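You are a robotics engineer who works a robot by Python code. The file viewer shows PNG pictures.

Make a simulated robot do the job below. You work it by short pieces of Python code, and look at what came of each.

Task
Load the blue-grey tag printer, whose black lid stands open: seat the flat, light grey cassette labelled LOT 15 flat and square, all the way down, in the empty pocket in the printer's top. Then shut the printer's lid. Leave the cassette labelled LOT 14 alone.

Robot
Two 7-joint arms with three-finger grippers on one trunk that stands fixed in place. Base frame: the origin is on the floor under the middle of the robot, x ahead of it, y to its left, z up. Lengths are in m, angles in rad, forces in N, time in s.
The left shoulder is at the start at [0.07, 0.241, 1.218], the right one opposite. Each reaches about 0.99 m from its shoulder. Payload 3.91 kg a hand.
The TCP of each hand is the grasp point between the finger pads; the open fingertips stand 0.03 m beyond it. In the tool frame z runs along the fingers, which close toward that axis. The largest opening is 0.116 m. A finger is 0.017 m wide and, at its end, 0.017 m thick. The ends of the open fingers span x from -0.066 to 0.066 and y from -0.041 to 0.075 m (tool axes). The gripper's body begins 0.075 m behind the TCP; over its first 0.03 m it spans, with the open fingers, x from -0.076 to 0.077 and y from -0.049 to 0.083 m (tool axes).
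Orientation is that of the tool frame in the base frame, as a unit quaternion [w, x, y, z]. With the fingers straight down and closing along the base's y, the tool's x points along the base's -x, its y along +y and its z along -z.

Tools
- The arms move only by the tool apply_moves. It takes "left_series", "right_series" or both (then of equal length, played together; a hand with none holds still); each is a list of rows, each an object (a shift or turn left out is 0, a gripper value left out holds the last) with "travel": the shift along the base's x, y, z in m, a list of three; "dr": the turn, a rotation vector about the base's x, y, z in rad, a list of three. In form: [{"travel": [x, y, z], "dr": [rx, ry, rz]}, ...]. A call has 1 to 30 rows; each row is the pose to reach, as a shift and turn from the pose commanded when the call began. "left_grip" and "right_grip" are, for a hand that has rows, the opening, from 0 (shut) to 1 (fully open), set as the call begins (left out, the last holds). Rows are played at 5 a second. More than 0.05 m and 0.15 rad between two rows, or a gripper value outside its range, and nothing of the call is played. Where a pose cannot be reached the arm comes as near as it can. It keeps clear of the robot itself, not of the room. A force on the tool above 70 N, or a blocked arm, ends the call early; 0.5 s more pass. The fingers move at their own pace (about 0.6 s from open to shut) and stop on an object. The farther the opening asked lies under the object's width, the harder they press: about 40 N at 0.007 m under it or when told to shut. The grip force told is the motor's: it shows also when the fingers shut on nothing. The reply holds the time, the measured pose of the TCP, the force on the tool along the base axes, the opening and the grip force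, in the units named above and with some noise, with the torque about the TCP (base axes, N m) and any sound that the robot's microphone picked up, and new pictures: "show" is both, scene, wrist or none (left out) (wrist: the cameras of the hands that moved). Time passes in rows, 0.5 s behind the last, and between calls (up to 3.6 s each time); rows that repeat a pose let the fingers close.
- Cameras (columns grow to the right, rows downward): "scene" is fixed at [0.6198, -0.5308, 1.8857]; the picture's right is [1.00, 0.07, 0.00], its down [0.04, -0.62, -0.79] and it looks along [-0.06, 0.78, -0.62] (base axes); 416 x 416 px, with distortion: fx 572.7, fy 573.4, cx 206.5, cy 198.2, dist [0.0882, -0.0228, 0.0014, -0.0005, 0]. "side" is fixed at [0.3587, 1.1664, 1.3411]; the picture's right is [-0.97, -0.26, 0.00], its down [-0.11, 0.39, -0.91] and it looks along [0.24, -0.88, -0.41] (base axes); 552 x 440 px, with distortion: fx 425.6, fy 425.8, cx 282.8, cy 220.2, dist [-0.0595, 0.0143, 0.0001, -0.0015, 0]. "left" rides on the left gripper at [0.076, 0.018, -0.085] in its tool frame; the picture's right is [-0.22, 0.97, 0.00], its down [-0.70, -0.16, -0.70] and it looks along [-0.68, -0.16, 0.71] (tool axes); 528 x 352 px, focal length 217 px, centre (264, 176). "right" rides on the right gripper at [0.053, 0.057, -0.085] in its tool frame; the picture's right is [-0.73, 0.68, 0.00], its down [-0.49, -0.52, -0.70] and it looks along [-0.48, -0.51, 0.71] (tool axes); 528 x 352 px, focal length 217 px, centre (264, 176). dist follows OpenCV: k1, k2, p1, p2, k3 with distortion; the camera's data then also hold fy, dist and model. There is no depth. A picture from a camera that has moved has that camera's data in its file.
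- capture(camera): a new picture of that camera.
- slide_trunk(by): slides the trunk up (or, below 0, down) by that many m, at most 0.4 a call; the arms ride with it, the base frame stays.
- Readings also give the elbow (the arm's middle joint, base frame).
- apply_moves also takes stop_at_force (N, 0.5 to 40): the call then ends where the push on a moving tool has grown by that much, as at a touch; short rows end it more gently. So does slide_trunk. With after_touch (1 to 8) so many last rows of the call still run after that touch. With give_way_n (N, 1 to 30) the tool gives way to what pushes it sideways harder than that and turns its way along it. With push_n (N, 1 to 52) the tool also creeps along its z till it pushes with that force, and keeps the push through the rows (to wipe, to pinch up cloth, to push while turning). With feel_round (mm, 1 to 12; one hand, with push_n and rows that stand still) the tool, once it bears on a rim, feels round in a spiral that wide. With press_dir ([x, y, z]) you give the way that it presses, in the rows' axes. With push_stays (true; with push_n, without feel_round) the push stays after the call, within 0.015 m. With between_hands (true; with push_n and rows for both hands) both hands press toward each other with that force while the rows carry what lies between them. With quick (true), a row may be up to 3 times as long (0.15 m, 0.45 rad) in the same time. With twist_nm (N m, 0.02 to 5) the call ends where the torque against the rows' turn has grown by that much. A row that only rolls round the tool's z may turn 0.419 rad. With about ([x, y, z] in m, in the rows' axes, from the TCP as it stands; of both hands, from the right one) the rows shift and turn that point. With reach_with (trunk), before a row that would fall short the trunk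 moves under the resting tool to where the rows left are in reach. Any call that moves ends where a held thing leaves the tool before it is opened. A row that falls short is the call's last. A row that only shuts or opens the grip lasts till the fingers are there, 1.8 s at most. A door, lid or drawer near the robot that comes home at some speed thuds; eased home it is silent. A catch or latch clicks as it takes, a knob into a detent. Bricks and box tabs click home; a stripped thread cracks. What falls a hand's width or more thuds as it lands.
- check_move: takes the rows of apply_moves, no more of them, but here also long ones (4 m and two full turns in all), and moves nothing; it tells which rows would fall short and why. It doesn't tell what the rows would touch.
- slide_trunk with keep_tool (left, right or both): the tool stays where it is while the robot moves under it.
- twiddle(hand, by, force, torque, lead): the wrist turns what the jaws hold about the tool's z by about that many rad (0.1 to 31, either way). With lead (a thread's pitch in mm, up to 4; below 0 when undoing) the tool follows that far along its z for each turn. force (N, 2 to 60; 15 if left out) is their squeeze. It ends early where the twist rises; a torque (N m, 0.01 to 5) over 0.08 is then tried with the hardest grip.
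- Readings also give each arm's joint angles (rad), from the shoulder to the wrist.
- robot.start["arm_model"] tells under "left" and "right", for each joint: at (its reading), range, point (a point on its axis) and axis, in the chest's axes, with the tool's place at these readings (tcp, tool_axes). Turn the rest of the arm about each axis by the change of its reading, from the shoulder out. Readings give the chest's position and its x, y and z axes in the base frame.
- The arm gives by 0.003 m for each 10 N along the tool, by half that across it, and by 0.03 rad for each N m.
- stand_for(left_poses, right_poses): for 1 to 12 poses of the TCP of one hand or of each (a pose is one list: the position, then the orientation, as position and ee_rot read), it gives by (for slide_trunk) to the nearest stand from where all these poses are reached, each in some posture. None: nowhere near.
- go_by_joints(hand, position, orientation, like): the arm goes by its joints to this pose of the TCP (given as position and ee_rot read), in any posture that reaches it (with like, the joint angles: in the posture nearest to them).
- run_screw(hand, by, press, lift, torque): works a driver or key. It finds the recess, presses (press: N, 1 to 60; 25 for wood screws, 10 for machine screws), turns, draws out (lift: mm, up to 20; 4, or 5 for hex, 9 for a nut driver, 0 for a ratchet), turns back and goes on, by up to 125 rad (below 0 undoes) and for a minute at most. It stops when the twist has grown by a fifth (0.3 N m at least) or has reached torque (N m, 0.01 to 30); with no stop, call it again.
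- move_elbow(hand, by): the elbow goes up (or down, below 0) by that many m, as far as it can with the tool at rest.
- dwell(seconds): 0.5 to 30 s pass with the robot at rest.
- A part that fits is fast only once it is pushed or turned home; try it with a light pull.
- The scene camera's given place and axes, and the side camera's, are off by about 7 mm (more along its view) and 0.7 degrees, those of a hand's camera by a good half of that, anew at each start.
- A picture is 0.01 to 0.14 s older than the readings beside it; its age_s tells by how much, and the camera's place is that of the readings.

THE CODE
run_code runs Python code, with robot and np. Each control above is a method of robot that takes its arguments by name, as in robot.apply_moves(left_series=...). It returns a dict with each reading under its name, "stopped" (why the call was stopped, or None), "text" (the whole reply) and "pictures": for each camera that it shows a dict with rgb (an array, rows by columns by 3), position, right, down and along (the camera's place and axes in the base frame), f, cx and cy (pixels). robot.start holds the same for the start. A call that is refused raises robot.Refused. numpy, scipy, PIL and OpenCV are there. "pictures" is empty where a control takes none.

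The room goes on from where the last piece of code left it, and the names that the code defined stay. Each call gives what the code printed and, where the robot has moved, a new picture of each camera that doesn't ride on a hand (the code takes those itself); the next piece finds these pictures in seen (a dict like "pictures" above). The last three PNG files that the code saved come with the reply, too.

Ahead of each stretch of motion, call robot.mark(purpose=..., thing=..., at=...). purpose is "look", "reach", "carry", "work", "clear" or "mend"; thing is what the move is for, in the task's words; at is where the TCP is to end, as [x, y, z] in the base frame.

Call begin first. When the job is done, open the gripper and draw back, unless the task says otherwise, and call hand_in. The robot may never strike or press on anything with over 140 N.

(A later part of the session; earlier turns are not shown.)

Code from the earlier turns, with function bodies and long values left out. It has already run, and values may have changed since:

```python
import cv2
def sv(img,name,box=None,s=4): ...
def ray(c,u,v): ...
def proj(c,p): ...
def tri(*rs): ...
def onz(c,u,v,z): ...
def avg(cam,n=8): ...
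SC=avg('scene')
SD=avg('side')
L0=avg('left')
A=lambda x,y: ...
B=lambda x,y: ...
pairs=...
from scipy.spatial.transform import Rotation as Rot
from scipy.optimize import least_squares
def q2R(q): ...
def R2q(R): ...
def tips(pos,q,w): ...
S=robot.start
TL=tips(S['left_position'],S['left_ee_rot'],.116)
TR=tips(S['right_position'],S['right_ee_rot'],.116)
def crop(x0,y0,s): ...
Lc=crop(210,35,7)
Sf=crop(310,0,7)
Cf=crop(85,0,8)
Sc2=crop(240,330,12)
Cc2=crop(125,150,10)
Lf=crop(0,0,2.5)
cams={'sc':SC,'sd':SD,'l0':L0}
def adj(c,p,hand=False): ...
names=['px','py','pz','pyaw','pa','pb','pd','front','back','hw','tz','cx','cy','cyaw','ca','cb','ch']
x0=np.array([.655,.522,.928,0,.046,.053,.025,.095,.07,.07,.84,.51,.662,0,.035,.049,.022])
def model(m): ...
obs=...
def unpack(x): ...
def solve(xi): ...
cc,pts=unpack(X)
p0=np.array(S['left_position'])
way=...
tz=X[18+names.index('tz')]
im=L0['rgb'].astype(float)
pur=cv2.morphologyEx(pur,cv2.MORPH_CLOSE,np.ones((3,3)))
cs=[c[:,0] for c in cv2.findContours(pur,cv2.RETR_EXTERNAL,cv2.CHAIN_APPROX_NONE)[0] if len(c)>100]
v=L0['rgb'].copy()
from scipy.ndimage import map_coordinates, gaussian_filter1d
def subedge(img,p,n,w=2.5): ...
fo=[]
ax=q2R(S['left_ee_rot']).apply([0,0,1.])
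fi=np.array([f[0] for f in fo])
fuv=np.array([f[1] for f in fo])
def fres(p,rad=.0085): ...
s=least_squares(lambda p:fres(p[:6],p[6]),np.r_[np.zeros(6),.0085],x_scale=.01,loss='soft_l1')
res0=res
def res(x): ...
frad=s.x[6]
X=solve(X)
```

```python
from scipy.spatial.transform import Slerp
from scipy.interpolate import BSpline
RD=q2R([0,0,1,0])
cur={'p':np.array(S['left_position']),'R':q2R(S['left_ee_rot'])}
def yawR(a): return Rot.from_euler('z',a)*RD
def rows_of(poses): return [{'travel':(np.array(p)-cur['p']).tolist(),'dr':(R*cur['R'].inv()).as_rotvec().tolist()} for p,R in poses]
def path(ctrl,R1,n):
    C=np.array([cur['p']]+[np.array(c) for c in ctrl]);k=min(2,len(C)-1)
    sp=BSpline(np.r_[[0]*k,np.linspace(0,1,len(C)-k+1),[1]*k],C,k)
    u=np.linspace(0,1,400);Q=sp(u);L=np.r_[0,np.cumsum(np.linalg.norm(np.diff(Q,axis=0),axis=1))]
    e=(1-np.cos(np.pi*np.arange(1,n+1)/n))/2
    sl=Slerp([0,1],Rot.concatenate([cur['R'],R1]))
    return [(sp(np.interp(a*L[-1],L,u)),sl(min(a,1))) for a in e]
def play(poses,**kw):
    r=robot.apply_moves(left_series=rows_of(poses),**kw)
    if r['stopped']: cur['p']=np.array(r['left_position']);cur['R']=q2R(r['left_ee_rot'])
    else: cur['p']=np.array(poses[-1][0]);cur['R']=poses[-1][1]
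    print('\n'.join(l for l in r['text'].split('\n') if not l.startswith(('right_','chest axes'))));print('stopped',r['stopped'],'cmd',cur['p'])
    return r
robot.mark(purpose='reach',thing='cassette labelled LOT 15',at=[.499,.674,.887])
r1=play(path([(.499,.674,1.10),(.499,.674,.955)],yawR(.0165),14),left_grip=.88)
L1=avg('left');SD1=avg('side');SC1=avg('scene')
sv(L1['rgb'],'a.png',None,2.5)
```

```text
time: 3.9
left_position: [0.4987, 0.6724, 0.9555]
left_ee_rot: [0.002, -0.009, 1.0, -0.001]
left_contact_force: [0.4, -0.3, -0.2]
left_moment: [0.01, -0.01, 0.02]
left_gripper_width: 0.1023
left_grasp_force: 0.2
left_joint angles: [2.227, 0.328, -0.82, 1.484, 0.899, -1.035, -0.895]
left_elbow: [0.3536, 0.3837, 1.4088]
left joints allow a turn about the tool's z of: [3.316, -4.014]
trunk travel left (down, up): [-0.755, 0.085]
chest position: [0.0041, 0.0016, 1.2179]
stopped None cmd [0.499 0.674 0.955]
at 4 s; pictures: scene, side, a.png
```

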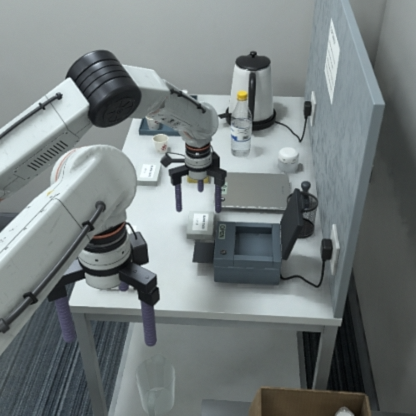

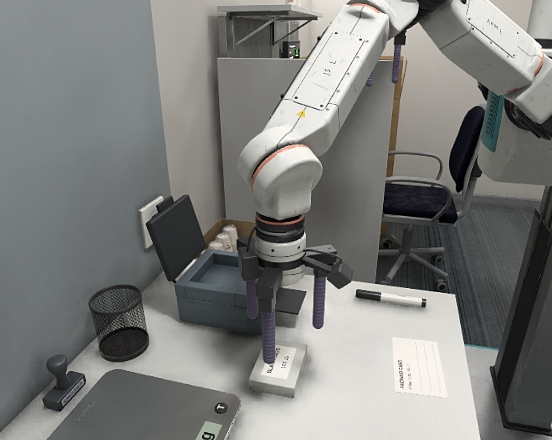

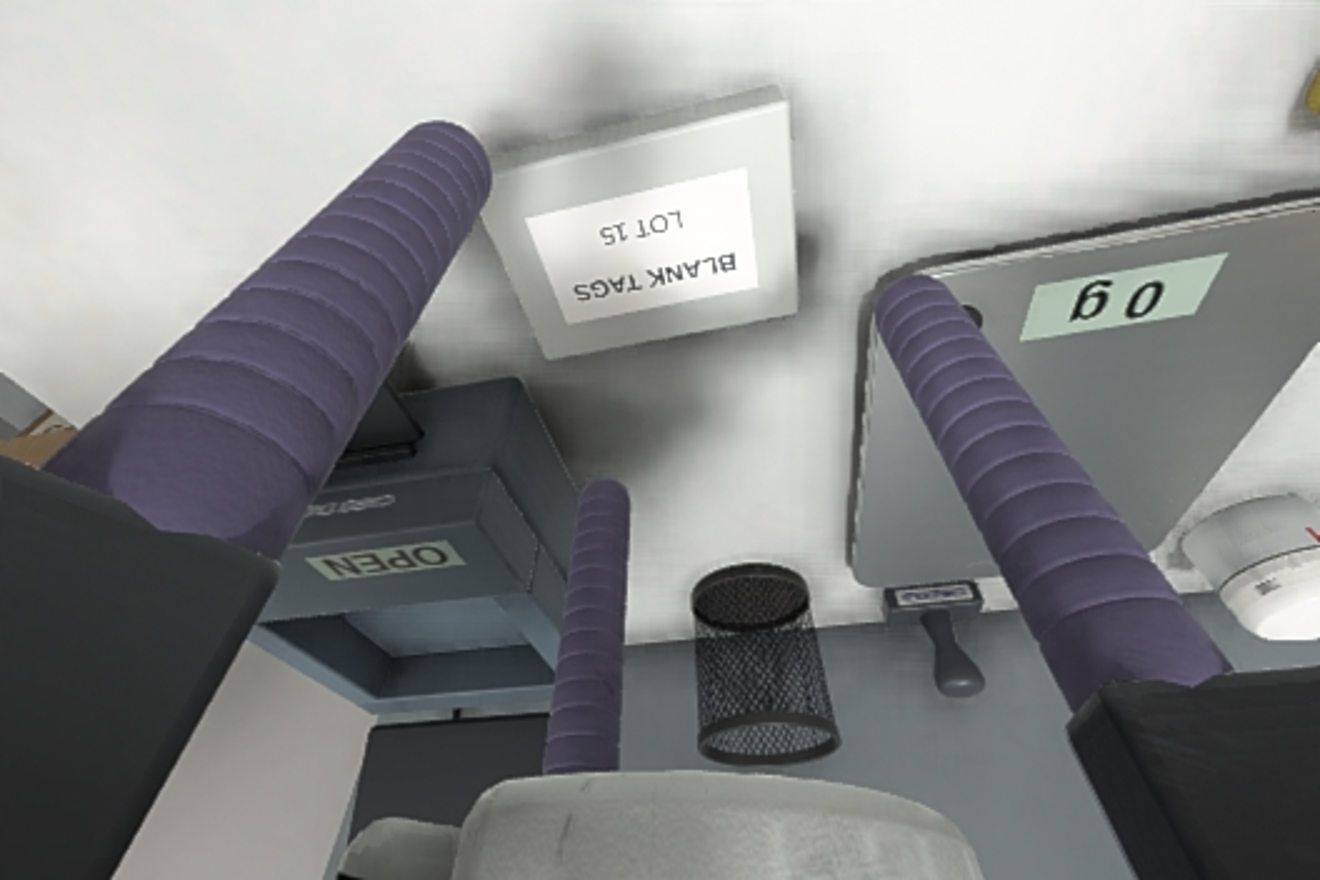

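```python
def svc(img,name,box,s,lo,hi):
    sv(np.clip((img.astype(float)-lo)/(hi-lo)*255,0,255).astype(np.uint8),name,box,s)
svc(L1['rgb'],'a.png',(180,25,330,155),8,100,255)
svc(L1['rgb'],'b.png',(95,140,245,300),7,10,170)
sv(SD1['rgb'],'c.png',(235,290,335,405),9)
```

```text
at 4 s; pictures: a.png, b.png, c.png
```

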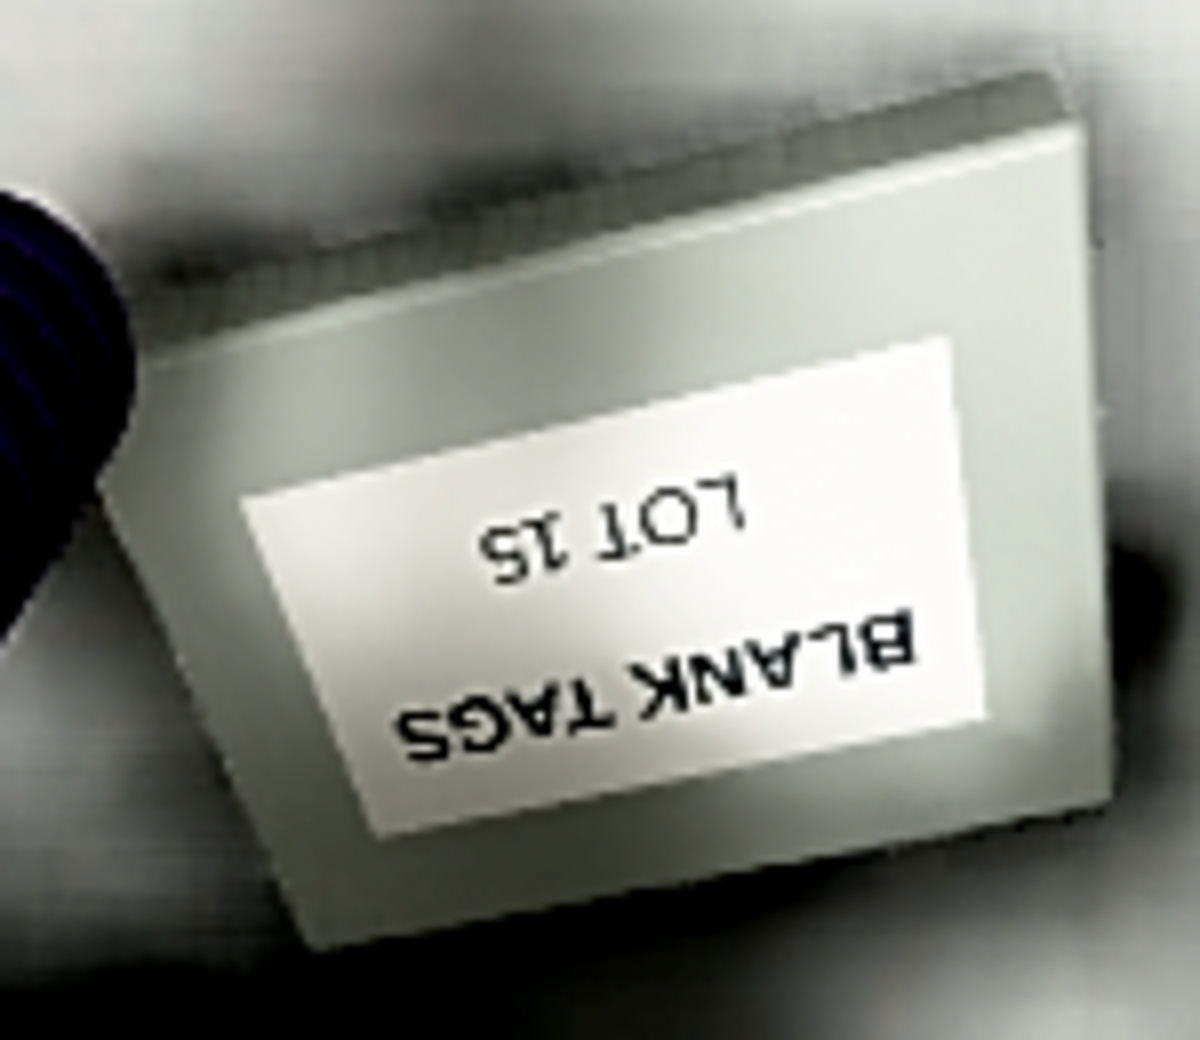

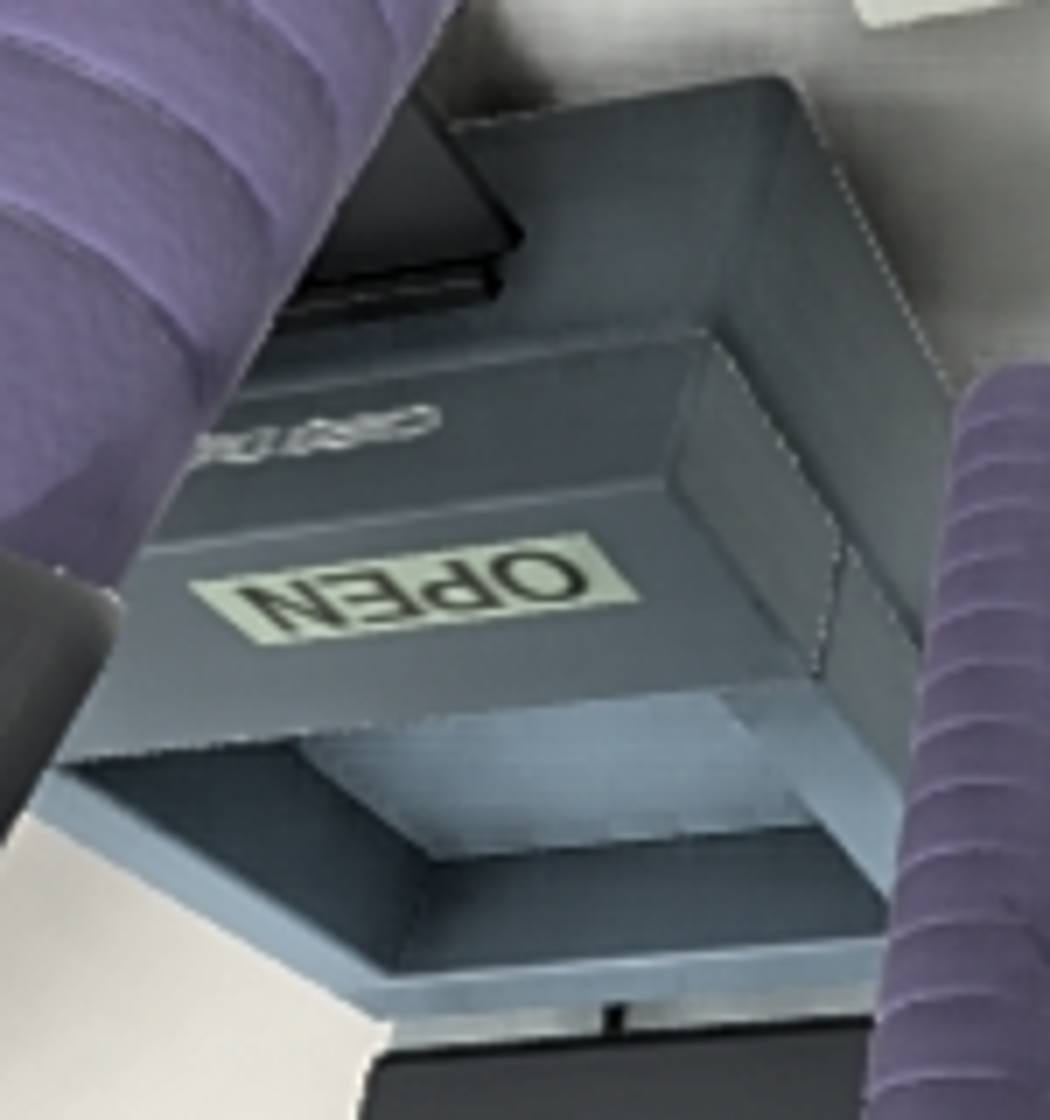

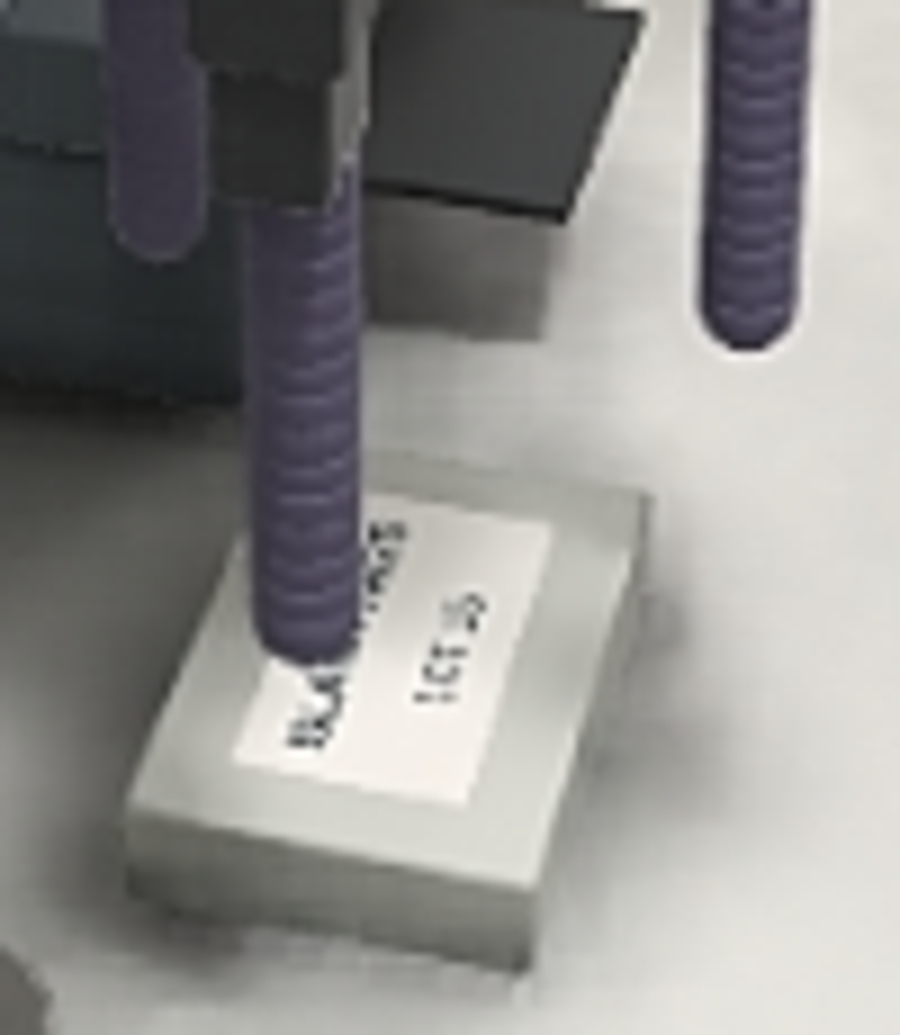

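```python
a1=crop(180,25,8);b1=crop(95,140,7);c1=crop(235,290,9)
cams['l1']=L1
T1=tips(r1['left_position'],r1['left_ee_rot'],r1['left_gripper_width'])
model0=model
names+=['la','lb']
def model(m):
    pts=model0(m);m=dict(zip(names,m));Rc=Rot.from_euler('z',m['cyaw'])
    for sx,a in((-1,'-'),(1,'+')):
        for sy,b in((-1,'-'),(1,'+')):
            pts['l'+a+b]=np.array([m['cx'],m['cy'],m['tz']+m['ch']+.0003])+Rc.apply([sx*m['la'],sy*m['lb'],0])
    for i in range(3): pts['M%d'%i]=T1[i]
    return pts
obs+=[('l1',n,a1(*p)) for n,p in {'c-+':(1084,120),'c++':(1113,800),'c+-':(313,953),'d-+':(1050,70),'l--':(239,498),'l-+':(947,336),'l++':(986,716),'l+-':(379,839)}.items()]
obs+=[('l1',n,b1(*p)) for n,p in {'p--':(60,765),'p-+':(716,692),'p+-':(392,975),'f+-':(436,862),'t-+':(668,480),'b-+':(785,72)}.items()]
obs+=[('sd','M0',c1(307,615)),('sd','M1',c1(748,304)),('sd','M2',c1(160,217))]
obs+=[('sd',n,Sc2(*p)) for n,p in {'l+-':(398,170),'l--':(680,215),'l-+':(560,592),'l++':(246,535)}.items()]
obs+=[('l0',n,Lc(*p)) for n,p in {'l--':(556,212),'l-+':(786,154),'l++':(793,292),'l+-':(574,342)}.items()]
obs+=[('sc',n,Cc2(*p)) for n,p in {'l--':(672,798),'l-+':(690,632),'l++':(838,638),'l+-':(825,806)}.items()]
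X=solve(np.r_[X,.02,.036])
```

```text
[[-0.0074  0.0039  0.0041  0.0083 -0.0049  0.0067]
 [-0.0022  0.0006  0.0108  0.0022 -0.0002  0.0047]
 [ 0.0001  0.0006 -0.002  -0.0131  0.0034  0.0013]] cost 70.53609734011023 83
px 0.6455 +- 0.0006
py 0.5292 +- 0.0005
pz 0.9347 +- 0.0005
pyaw -0.0024 +- 0.0026
pa 0.0453 +- 0.0003
pb 0.0536 +- 0.0003
pd 0.0223 +- 0.0006
front 0.093 +- 0.0004
back 0.0651 +- 0.0006
hw 0.0686 +- 0.0003
tz 0.8549 +- 0.0007
cx 0.5025 +- 0.0003
cy 0.6674 +- 0.0002
cyaw 0.0136 +- 0.0028
ca 0.0343 +- 0.0002
cb 0.0483 +- 0.0002
ch 0.017 +- 0.0005
la 0.02 +- 0.0002
lb 0.0349 +- 0.0002
[('sd', 't-+', [-1.1, -0.1]), ('sc', 't--', [-0.1, -0.8]), ('sd', 'b-+', [0.1, 0.8]), ('sc', 'b+-', [-0.4, 0.9]), ('sd', 'd++', [0.4, -1.4]), ('sd', 'd-+', [0.1, -1.3]), ('l0', 't-+', [-0.6, 0.9]), ('l1', 'b-+', [0.3, -1.2])]
at 4 s; pictures: none, as the robot has not moved
```

```python
cur['p']=np.array(r1['left_position'])
robot.mark(purpose='reach',thing='cassette labelled LOT 15',at=[.5024,.6735,.8888])
r2=play(path([(.5024,.6735,.93),(.5024,.6735,.8888)],yawR(.0145),6))
L2=avg('left',4)
sv(L2['rgb'],'a.png',None,2)
if np.linalg.norm(r2['left_contact_force'])<2 and np.abs(np.array(r2['left_position'])-cur['p']).max()<.0015:
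    r3=play([(cur['p'],cur['R'])]*2,left_grip=.665)
    L3=avg('left',4);SD3=avg('side',4)
    sv(L3['rgb'],'b.png',None,2.5);sv(SD3['rgb'],'c.png',(225,300,335,415),8)
```

```text
time: 5.4
left_position: [0.5004, 0.6724, 0.8902]
left_ee_rot: [0.002, -0.009, 1.0, -0.001]
left_contact_force: [0.7, 0.4, -0.7]
left_moment: [0.02, 0.0, 0.0]
left_gripper_width: 0.1023
left_grasp_force: 0.0
left_joint angles: [2.117, 0.391, -0.737, 1.442, 0.892, -0.929, -0.932]
left_elbow: [0.3713, 0.4034, 1.3718]
left joints allow a turn about the tool's z of: [3.316, -4.014]
trunk travel left (down, up): [-0.755, 0.085]
chest position: [0.0042, 0.0019, 1.2179]
stopped None cmd [0.5024 0.6735 0.8888]
at 5 s; pictures: scene, side, a.png
```

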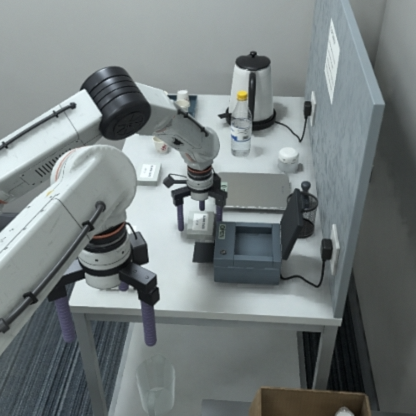

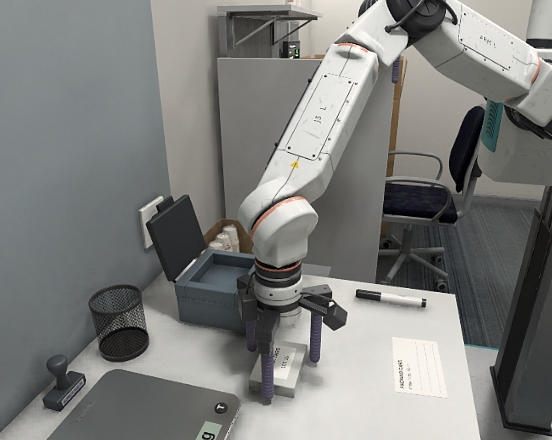

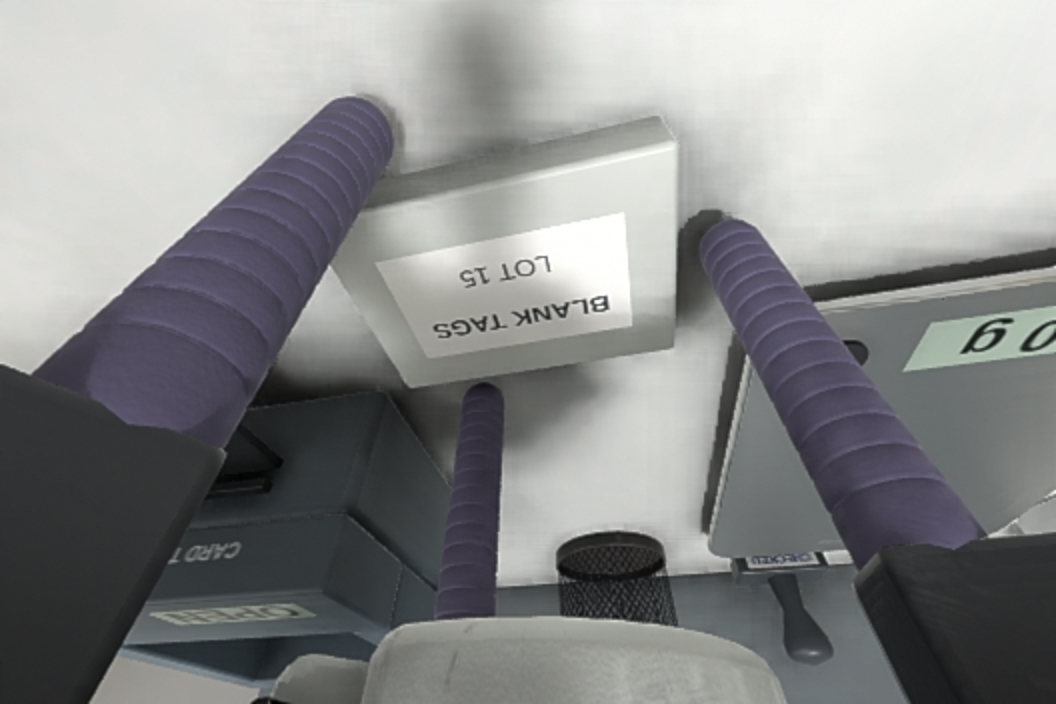

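```python
def refine_quad(img,Q,w=2.5):
    Q=np.array(Q,float);ls=[]
    for i in range(4):
        a,b=Q[i],Q[(i+1)%4];d=(b-a)/np.linalg.norm(b-a);n=np.array([d[1],-d[0]])
        E=np.array([subedge(img,a+(b-a)*t,n,w)[0] for t in np.linspace(.1,.9,25)])
        vx,vy,x,y=cv2.fitLine(E.astype(np.float32),cv2.DIST_HUBER,0,.01,.01).ravel()
        ls.append(np.cross([x,y,1.],[x+vx*10,y+vy*10,1.]))
    out=[np.cross(ls[i-1],ls[i]) for i in range(4)]
    return np.array([o[:2]/o[2] for o in out])
LN=['l--','l-+','l++','l+-']
Q2=refine_quad(L2['rgb'],np.array([(375,263),(624,212),(633,325),(428,359)])/2-.5);print(Q2)
cams['l2']=L2
obs+=[('l2',n,q) for n,q in zip(LN,Q2)]
obs+=[('l2',n,np.array(p)/2-.5) for n,p in {'c-+':(678,140),'c++':(675,347),'c+-':(410,389),'d-+':(660,113)}.items()]
X=solve(X)
```

```text
[[186.9416 130.9374]
 [311.8541 105.5851]
 [315.686  162.4377]
 [213.5273 178.9402]]
[[-0.0071  0.0042  0.0031  0.0084 -0.0052  0.0073]
 [-0.0024  0.0006  0.0101  0.002   0.0002  0.0042]
 [ 0.0002  0.001  -0.0022 -0.0113  0.003   0.0024]] cost 94.28242331629852 91
px 0.6455 +- 0.0005
py 0.529 +- 0.0004
pz 0.9344 +- 0.0004
pyaw -0.0033 +- 0.0026
pa 0.0453 +- 0.0003
pb 0.0536 +- 0.0003
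pd 0.0224 +- 0.0006
front 0.093 +- 0.0004
back 0.0652 +- 0.0006
hw 0.0685 +- 0.0003
tz 0.8537 +- 0.0006
cx 0.5022 +- 0.0003
cy 0.6677 +- 0.0002
cyaw 0.0151 +- 0.0023
ca 0.0345 +- 0.0002
cb 0.0484 +- 0.0002
ch 0.0177 +- 0.0004
la 0.02 +- 0.0001
lb 0.035 +- 0.0002
[('sd', 'p++', [0.8, -0.1]), ('sd', 't-+', [-1.2, -0.3]), ('sc', 't--', [-0.0, -0.9]), ('sd', 'b-+', [0.0, 1.0]), ('sc', 'b+-', [-0.4, 1.0]), ('sd', 'd++', [0.4, -1.0]), ('sd', 'd-+', [0.3, -0.9]), ('sc', 'c++', [0.1, -0.8]), ('l0', 'p--', [-0.3, 0.9]), ('l0', 't-+', [-0.8, 1.1]), ('l1', 'c-+', [-0.2, -1.0]), ('l1', 'd-+', [0.0, -1.1]), ('l1', 'l-+', [-0.1, -1.2]), ('l1', 'l++', [0.3, -0.9]), ('l1', 'b-+', [0.4, -1.6]), ('l2', 'c++', [-0.3, 1.1]), ('l2', 'd-+', [0.6, 1.7])]
at 5 s; pictures: none, as the robot has not moved
```

```python
cur['p']=np.array(r2['left_position'])
robot.mark(purpose='reach',thing='cassette labelled LOT 15',at=[.5021,.6733,.888])
r3=play([(np.array([.5021,.6733,.888]),cur['R'])]*3,left_grip=.665)
L3=avg('left',4);SD3=avg('side',4)
sv(L3['rgb'],'b.png',None,2);sv(SD3['rgb'],'c.png',(225,300,335,415),8)
```

```text
time: 6.8
left_position: [0.5032, 0.6737, 0.8882]
left_ee_rot: [0.001, -0.009, 1.0, -0.002]
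left_contact_force: [0.0, -0.4, 2.3]
left_mean force: [-0.03, 0.03, 1.58]
left_moment: [0.06, 0.01, -0.01]
left_gripper_width: 0.0825
left_grasp_force: 23.9
left_joint angles: [2.11, 0.396, -0.733, 1.428, 0.892, -0.935, -0.925]
left_elbow: [0.3678, 0.4018, 1.366]
left joints allow a turn about the tool's z of: [3.316, -4.014]
trunk travel left (down, up): [-0.755, 0.085]
chest position: [0.004, 0.0017, 1.2179]
stopped None cmd [0.5021 0.6733 0.888 ]
at 7 s; pictures: scene, side, b.png, c.png
```

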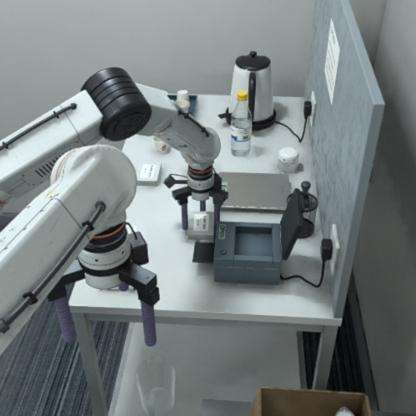

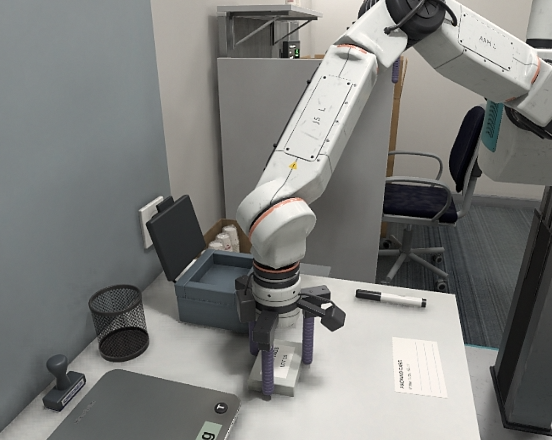

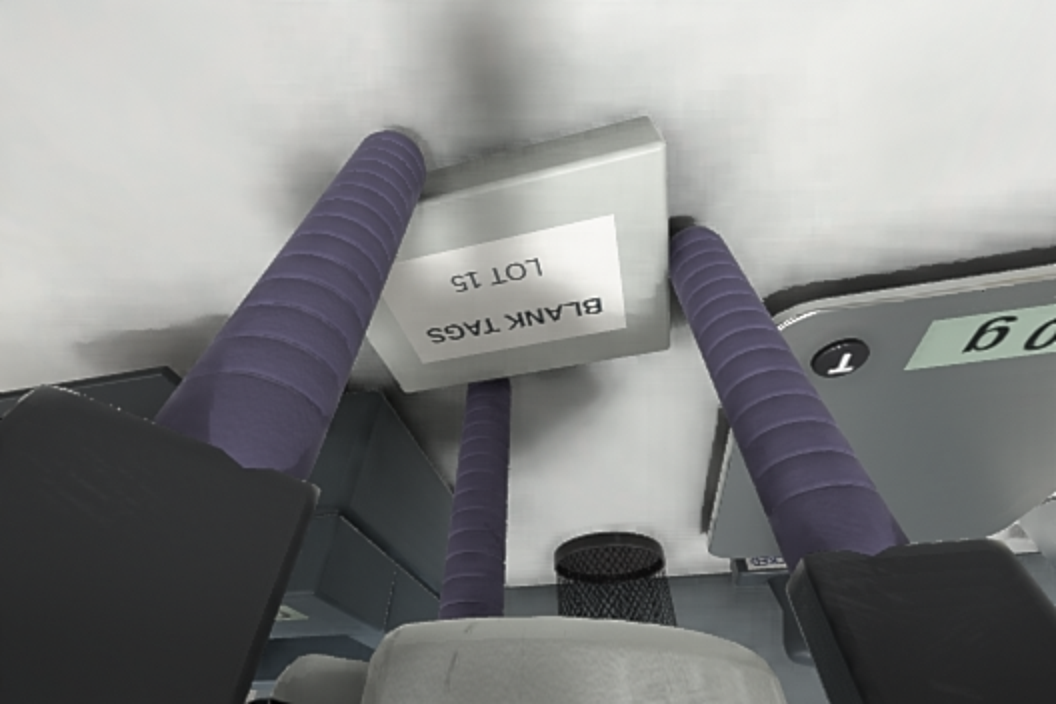

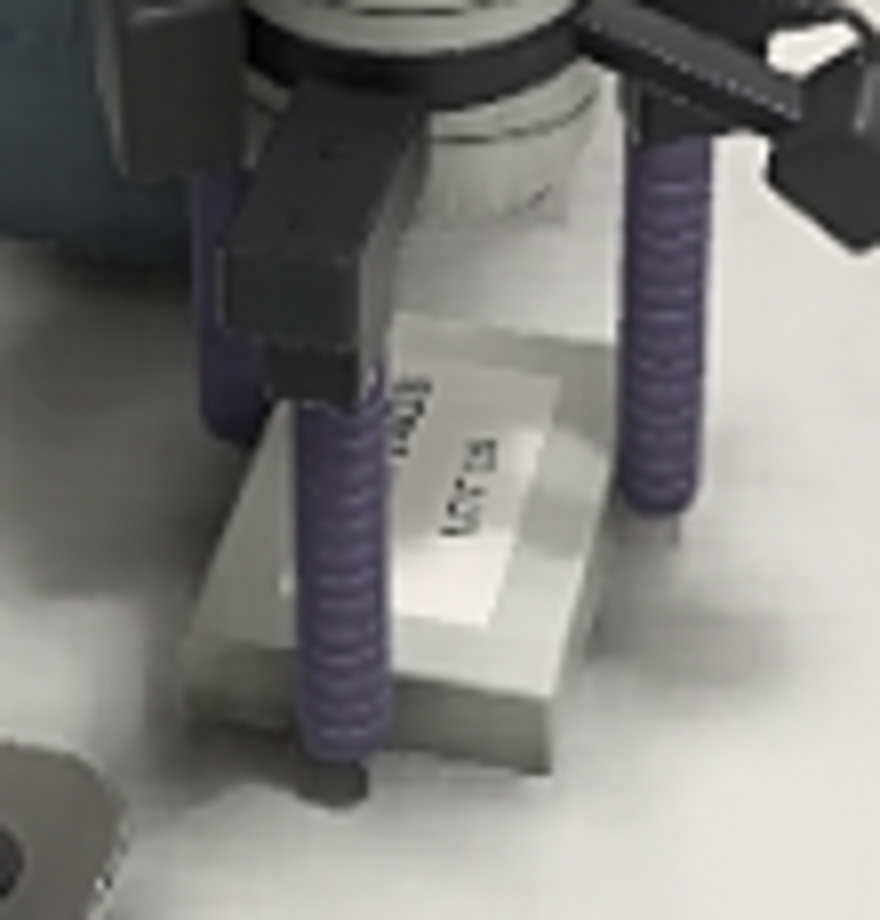

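```python
M=dict(zip(names,X[18:]))
def cas_pose(c,uv,p0):
    c=adj(c,X[12:18])
    loc=np.array([[(1 if n[1]=='+' else -1)*(M['la'] if n[0]=='l' else M['ca']),(1 if n[2]=='+' else -1)*(M['lb'] if n[0]=='l' else M['cb']),.0003 if n[0]=='l' else 0] for n in uv])
    U=np.array(list(uv.values()))
    s=least_squares(lambda p:(proj(c,p[:3]+Rot.from_rotvec(p[3:]).apply(loc))-U).ravel(),np.r_[p0,0,0,0],x_scale=.01)
    return s.x,np.abs(s.fun).max()
uv3={n:np.array(p)/2-.5 for n,p in {'l-+':(613,214),'l++':(625,327),'l+-':(420,363),'c-+':(665,139),'c++':(669,348),'c+-':(403,393)}.items()}
p,e=cas_pose(L3,uv3,[.5,.666,.871]);print(p,e,p[:3]-r3['left_position'])
cur['p']=np.array(r3['left_position'])
ps=path([(.503,.674,.95),(.503,.674,1.015),(.6455,.5375,1.015),(.6455,.5375,.985)],yawR(-.003),14)
for q,R in ps: print(q,'under',round(q[2]-.0345-M['pz'],4),'end y',round(q[1]-.057,4))
print(robot.check_move(left_series=rows_of(ps))['text'])
```

```text
[0.5021 0.6647 0.8734 0.0016 0.0347 0.0364] 0.5559002968167306 [-0.0011 -0.009  -0.0148]
[0.5032 0.6737 0.8922] under -0.0767 end y 0.6167
[0.5032 0.6738 0.9039] under -0.065 end y 0.6168
[0.5031 0.6739 0.9227] under -0.0461 end y 0.6169
[0.503  0.6739 0.9478] under -0.0211 end y 0.6169
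[0.503  0.674  0.9778] under 0.009 end y 0.617
[0.5152 0.6623 1.0038] under 0.0349 end y 0.6053
[0.5397 0.6388 1.0124] under 0.0435 end y 0.5818
[0.5651 0.6145 1.0149] under 0.046 end y 0.5575
[0.5893 0.5913 1.0146] under 0.0457 end y 0.5343
[0.6109 0.5707 1.0122] under 0.0434 end y 0.5137
[0.6286 0.5537 1.0071] under 0.0382 end y 0.4967
[0.6407 0.5421 0.9986] under 0.0297 end y 0.4851
[0.6452 0.5378 0.9889] under 0.0201 end y 0.4808
[0.6455 0.5375 0.985 ] under 0.0161 end y 0.4805
every row is in reach
at 7 s; pictures: scene, side
```

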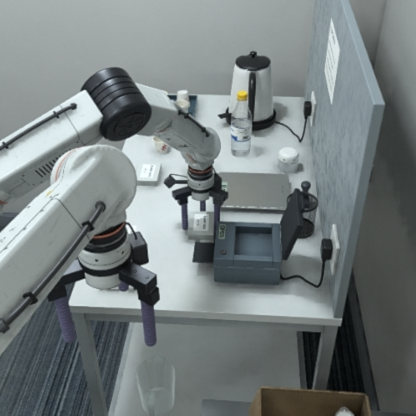

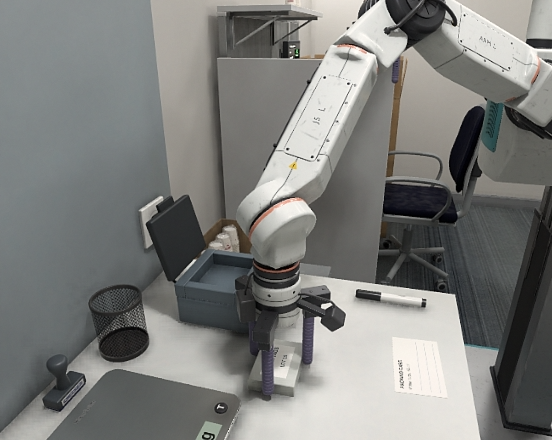

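```python
robot.mark(purpose='carry',thing='cassette labelled LOT 15',at=[.646,.538,.965])
r4=play(path([(.503,.674,.95),(.503,.674,1.012),(.646,.538,1.012),(.646,.538,.981)],yawR(-.02),15))
L4=avg('left');SD4=avg('side');SC4=avg('scene')
sv(L4['rgb'],'a.png',None,2.5);sv(SD4['rgb'],'b.png',(140,180,310,345),6);sv(SC4['rgb'],'c.png',(195,160,325,295),7)
```

```text
time: 10.1
left_position: [0.6453, 0.5402, 0.9795]
left_ee_rot: [0.003, 0.008, 1.0, -0.001]
left_contact_force: [0.4, -0.1, -1.1]
left_moment: [-0.01, 0.02, 0.02]
left_gripper_width: 0.0825
left_grasp_force: 23.8
left_joint angles: [2.142, 0.101, -0.667, 1.312, 0.93, -1.171, -0.527]
left_elbow: [0.3939, 0.2986, 1.3948]
left joints allow a turn about the tool's z of: [3.491, -3.491]
trunk travel left (down, up): [-0.755, 0.085]
chest position: [0.0068, 0.0018, 1.218]
stopped None cmd [0.646 0.538 0.981]
at 10 s; pictures: scene, side, a.png, b.png, c.png
```

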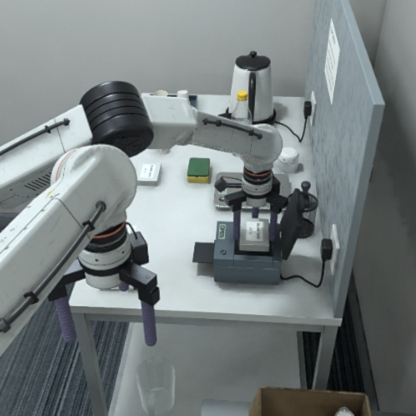

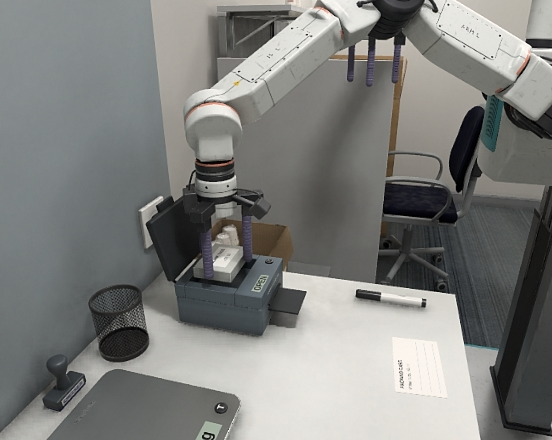

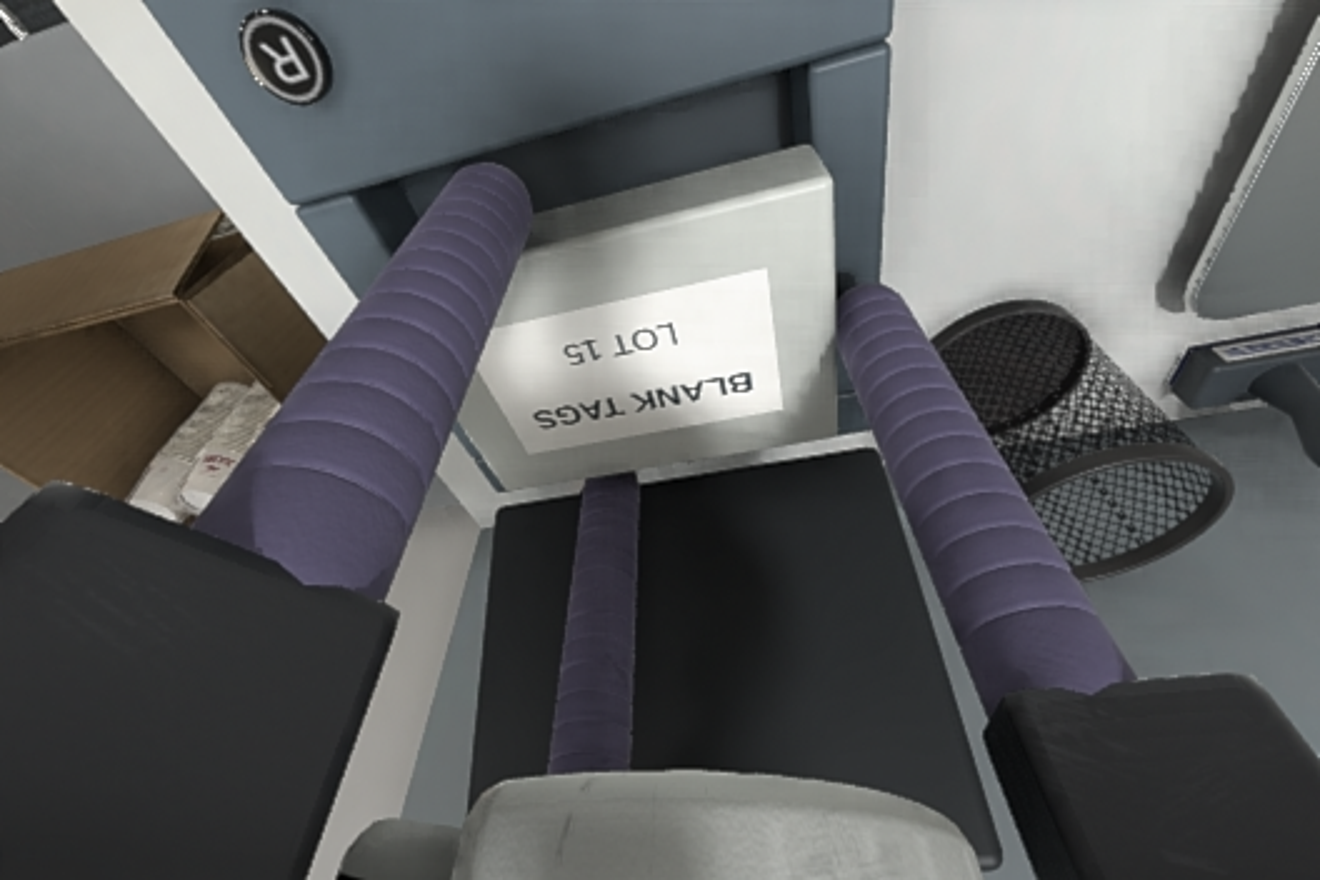

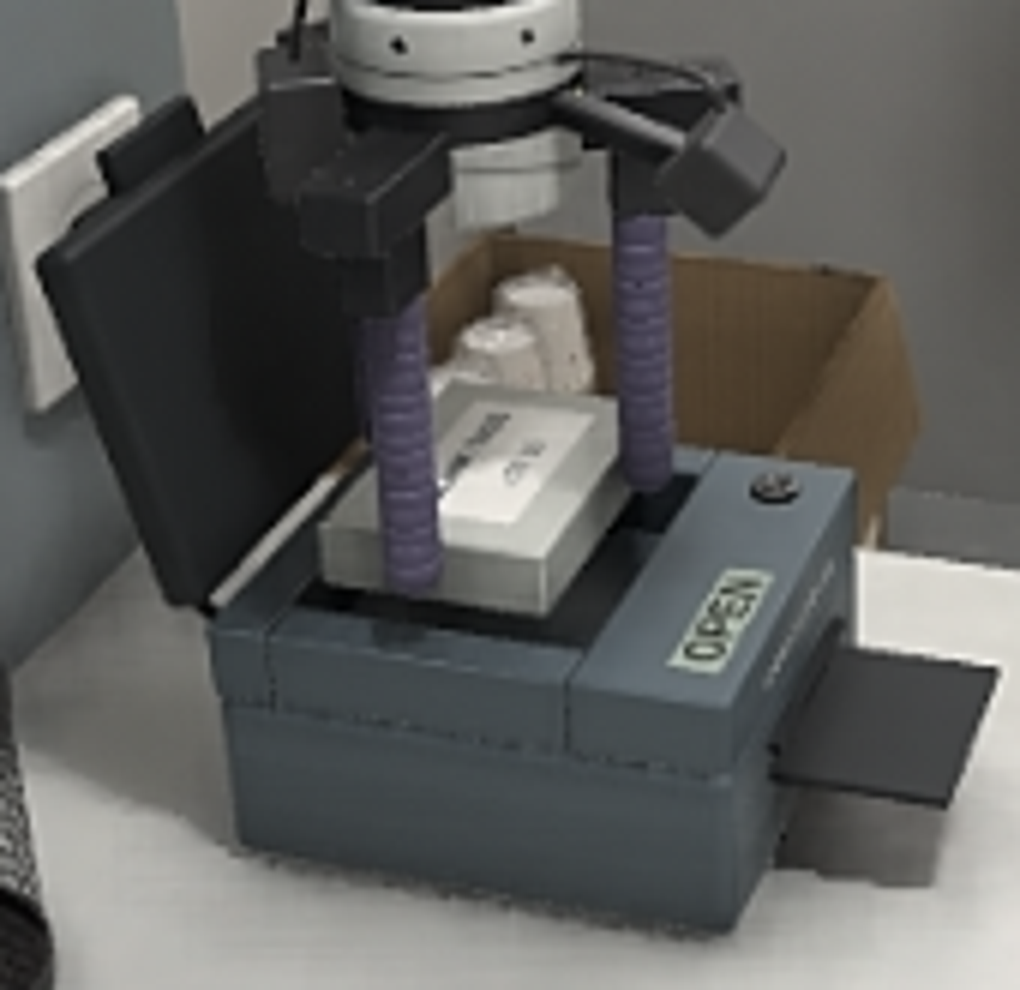

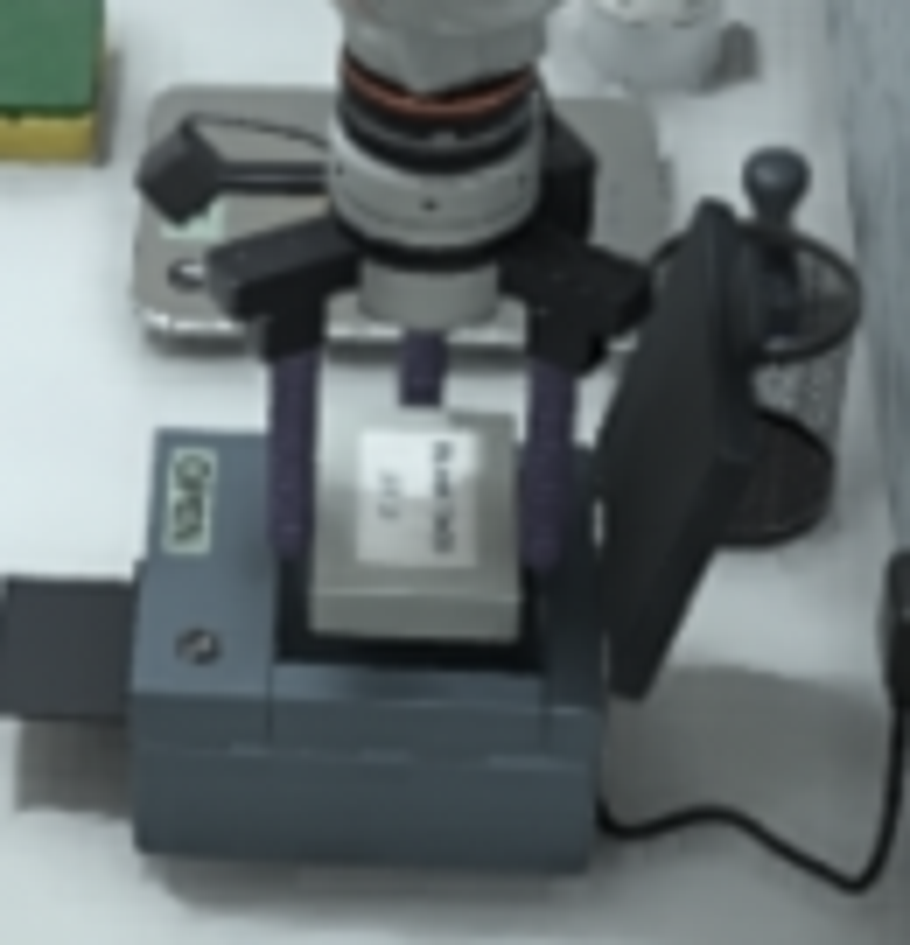

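```python
cc,pts=unpack(X)
c4=adj(L4,X[12:18])
e={k:onz(c4,*Lf(*p),M['pz']) for k,p in {'p--':(353,192),'p-+':(809,63),'o--':(295,205),'o-+':(890,38),'p+ edge':(811,140),'o+ edge':(881,275),'p- edge':(392,254)}.items()}
for k,v in e.items():print(k,v,pts.get(k))
uv4={n:np.array(Lf(*p)) for n,p in {'l-+':(767,268),'l++':(782,408),'l+-':(526,454),'c-+':(832,176),'c++':(837,434),'c+-':(504,491)}.items()}
p,er=cas_pose(L4,uv4,[.645,.53,.963]);print(p,er)
s4=crop(140,180,6);k4=crop(195,160,7)
ob=[(c4,n,u) for n,u in uv4.items()]+[(c4,'d-+',Lf(809,143))]+[(cc['sd'],n,s4(*u)) for n,u in {'c-+':(543,555),'c++':(320,524),'d-+':(546,616),'d++':(324,581),'c+-':(452,380)}.items()]+[(cc['sc'],n,k4(*u)) for n,u in {'c--':(310,589),'c+-':(517,601),'d--':(311,630),'d+-':(516,642),'c++':(513,414)}.items()]
def loc(n): return np.array([(1 if n[1]=='+' else -1)*(M['la'] if n[0]=='l' else M['ca']),(1 if n[2]=='+' else -1)*(M['lb'] if n[0]=='l' else M['cb']),{'l':.0003,'c':0,'d':-M['ch']}[n[0]]])
s=least_squares(lambda p:np.ravel([proj(c,p[:3]+Rot.from_rotvec(p[3:]).apply(loc(n)))[0]-u for c,n,u in ob]),p,x_scale=.01)
print(s.x,np.abs(s.fun).max())
for n in ['d--','d-+','d++','d+-']:print(n,s.x[:3]+Rot.from_rotvec(s.x[3:]).apply(loc(n)),pts['p'+n[1:]])
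print('hand turn from straight down',(q2R(r4['left_ee_rot'])*RD.inv()).as_rotvec())
```

```text
p-- [0.5996 0.4769 0.9344] [0.6    0.4755 0.9344]
p-+ [0.5997 0.5832 0.9344] [0.6003 0.5828 0.9344]
o-- [0.5989 0.4614 0.9344] None
o-+ [0.5994 0.599  0.9344] None
p+ edge [0.6144 0.5829 0.9344] None
o+ edge [0.6523 0.5994 0.9344] None
p- edge [0.6155 0.4768 0.9344] None
[0.6448 0.5323 0.9653 0.0022 0.0401 0.0032] 0.5186675451856217
[ 0.6458  0.5323  0.9633 -0.0025  0.0065 -0.0041] 1.1559586731949594
d-- [0.6109 0.4841 0.9459] [0.6    0.4755 0.9344]
d-+ [0.6113 0.5808 0.9456] [0.6003 0.5828 0.9344]
d++ [0.6804 0.5805 0.9452] [0.6909 0.5825 0.9344]
d+- [0.68   0.4838 0.9454] [0.6906 0.4752 0.9344]
hand turn from straight down [-0.002 -0.006 -0.016]
at 10 s; pictures: none, as the robot has not moved
```

```python
cur['p']=np.array(r4['left_position'])
robot.mark(purpose='carry',thing='cassette labelled LOT 15',at=[.6452,.5377,.9645])
R=cur['R']
r5=play([(np.array(q),R) for q in [(.6452,.5385,.976),(.6452,.5377,.972),(.6452,.5377,.968),(.6452,.5377,.9658),(.6452,.5377,.9645)]],stop_at_force=4)
L5=avg('left',4);SD5=avg('side',4);SC5=avg('scene',4)
sv(L5['rgb'],'a.png',None,2.5);sv(SD5['rgb'],'b.png',(140,180,310,345),6);sv(SC5['rgb'],'c.png',(195,160,325,295),7)
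```

```text
time: 11.4
left_position: [0.6469, 0.5375, 0.965]
left_ee_rot: [0.003, 0.008, 1.0, 0.0]
left_contact_force: [-0.4, -0.9, 0.4]
left_moment: [0.01, -0.02, 0.0]
left_gripper_width: 0.0825
left_grasp_force: 23.6
left_joint angles: [2.117, 0.091, -0.668, 1.318, 0.951, -1.15, -0.545]
left_elbow: [0.3969, 0.2974, 1.3889]
left joints allow a turn about the tool's z of: [3.491, -3.491]
trunk travel left (down, up): [-0.755, 0.085]
chest position: [0.0055, 0.001, 1.2165]
stopped None cmd [0.6452 0.5377 0.9645]
at 11 s; pictures: scene, side, a.png, b.png, c.png
```

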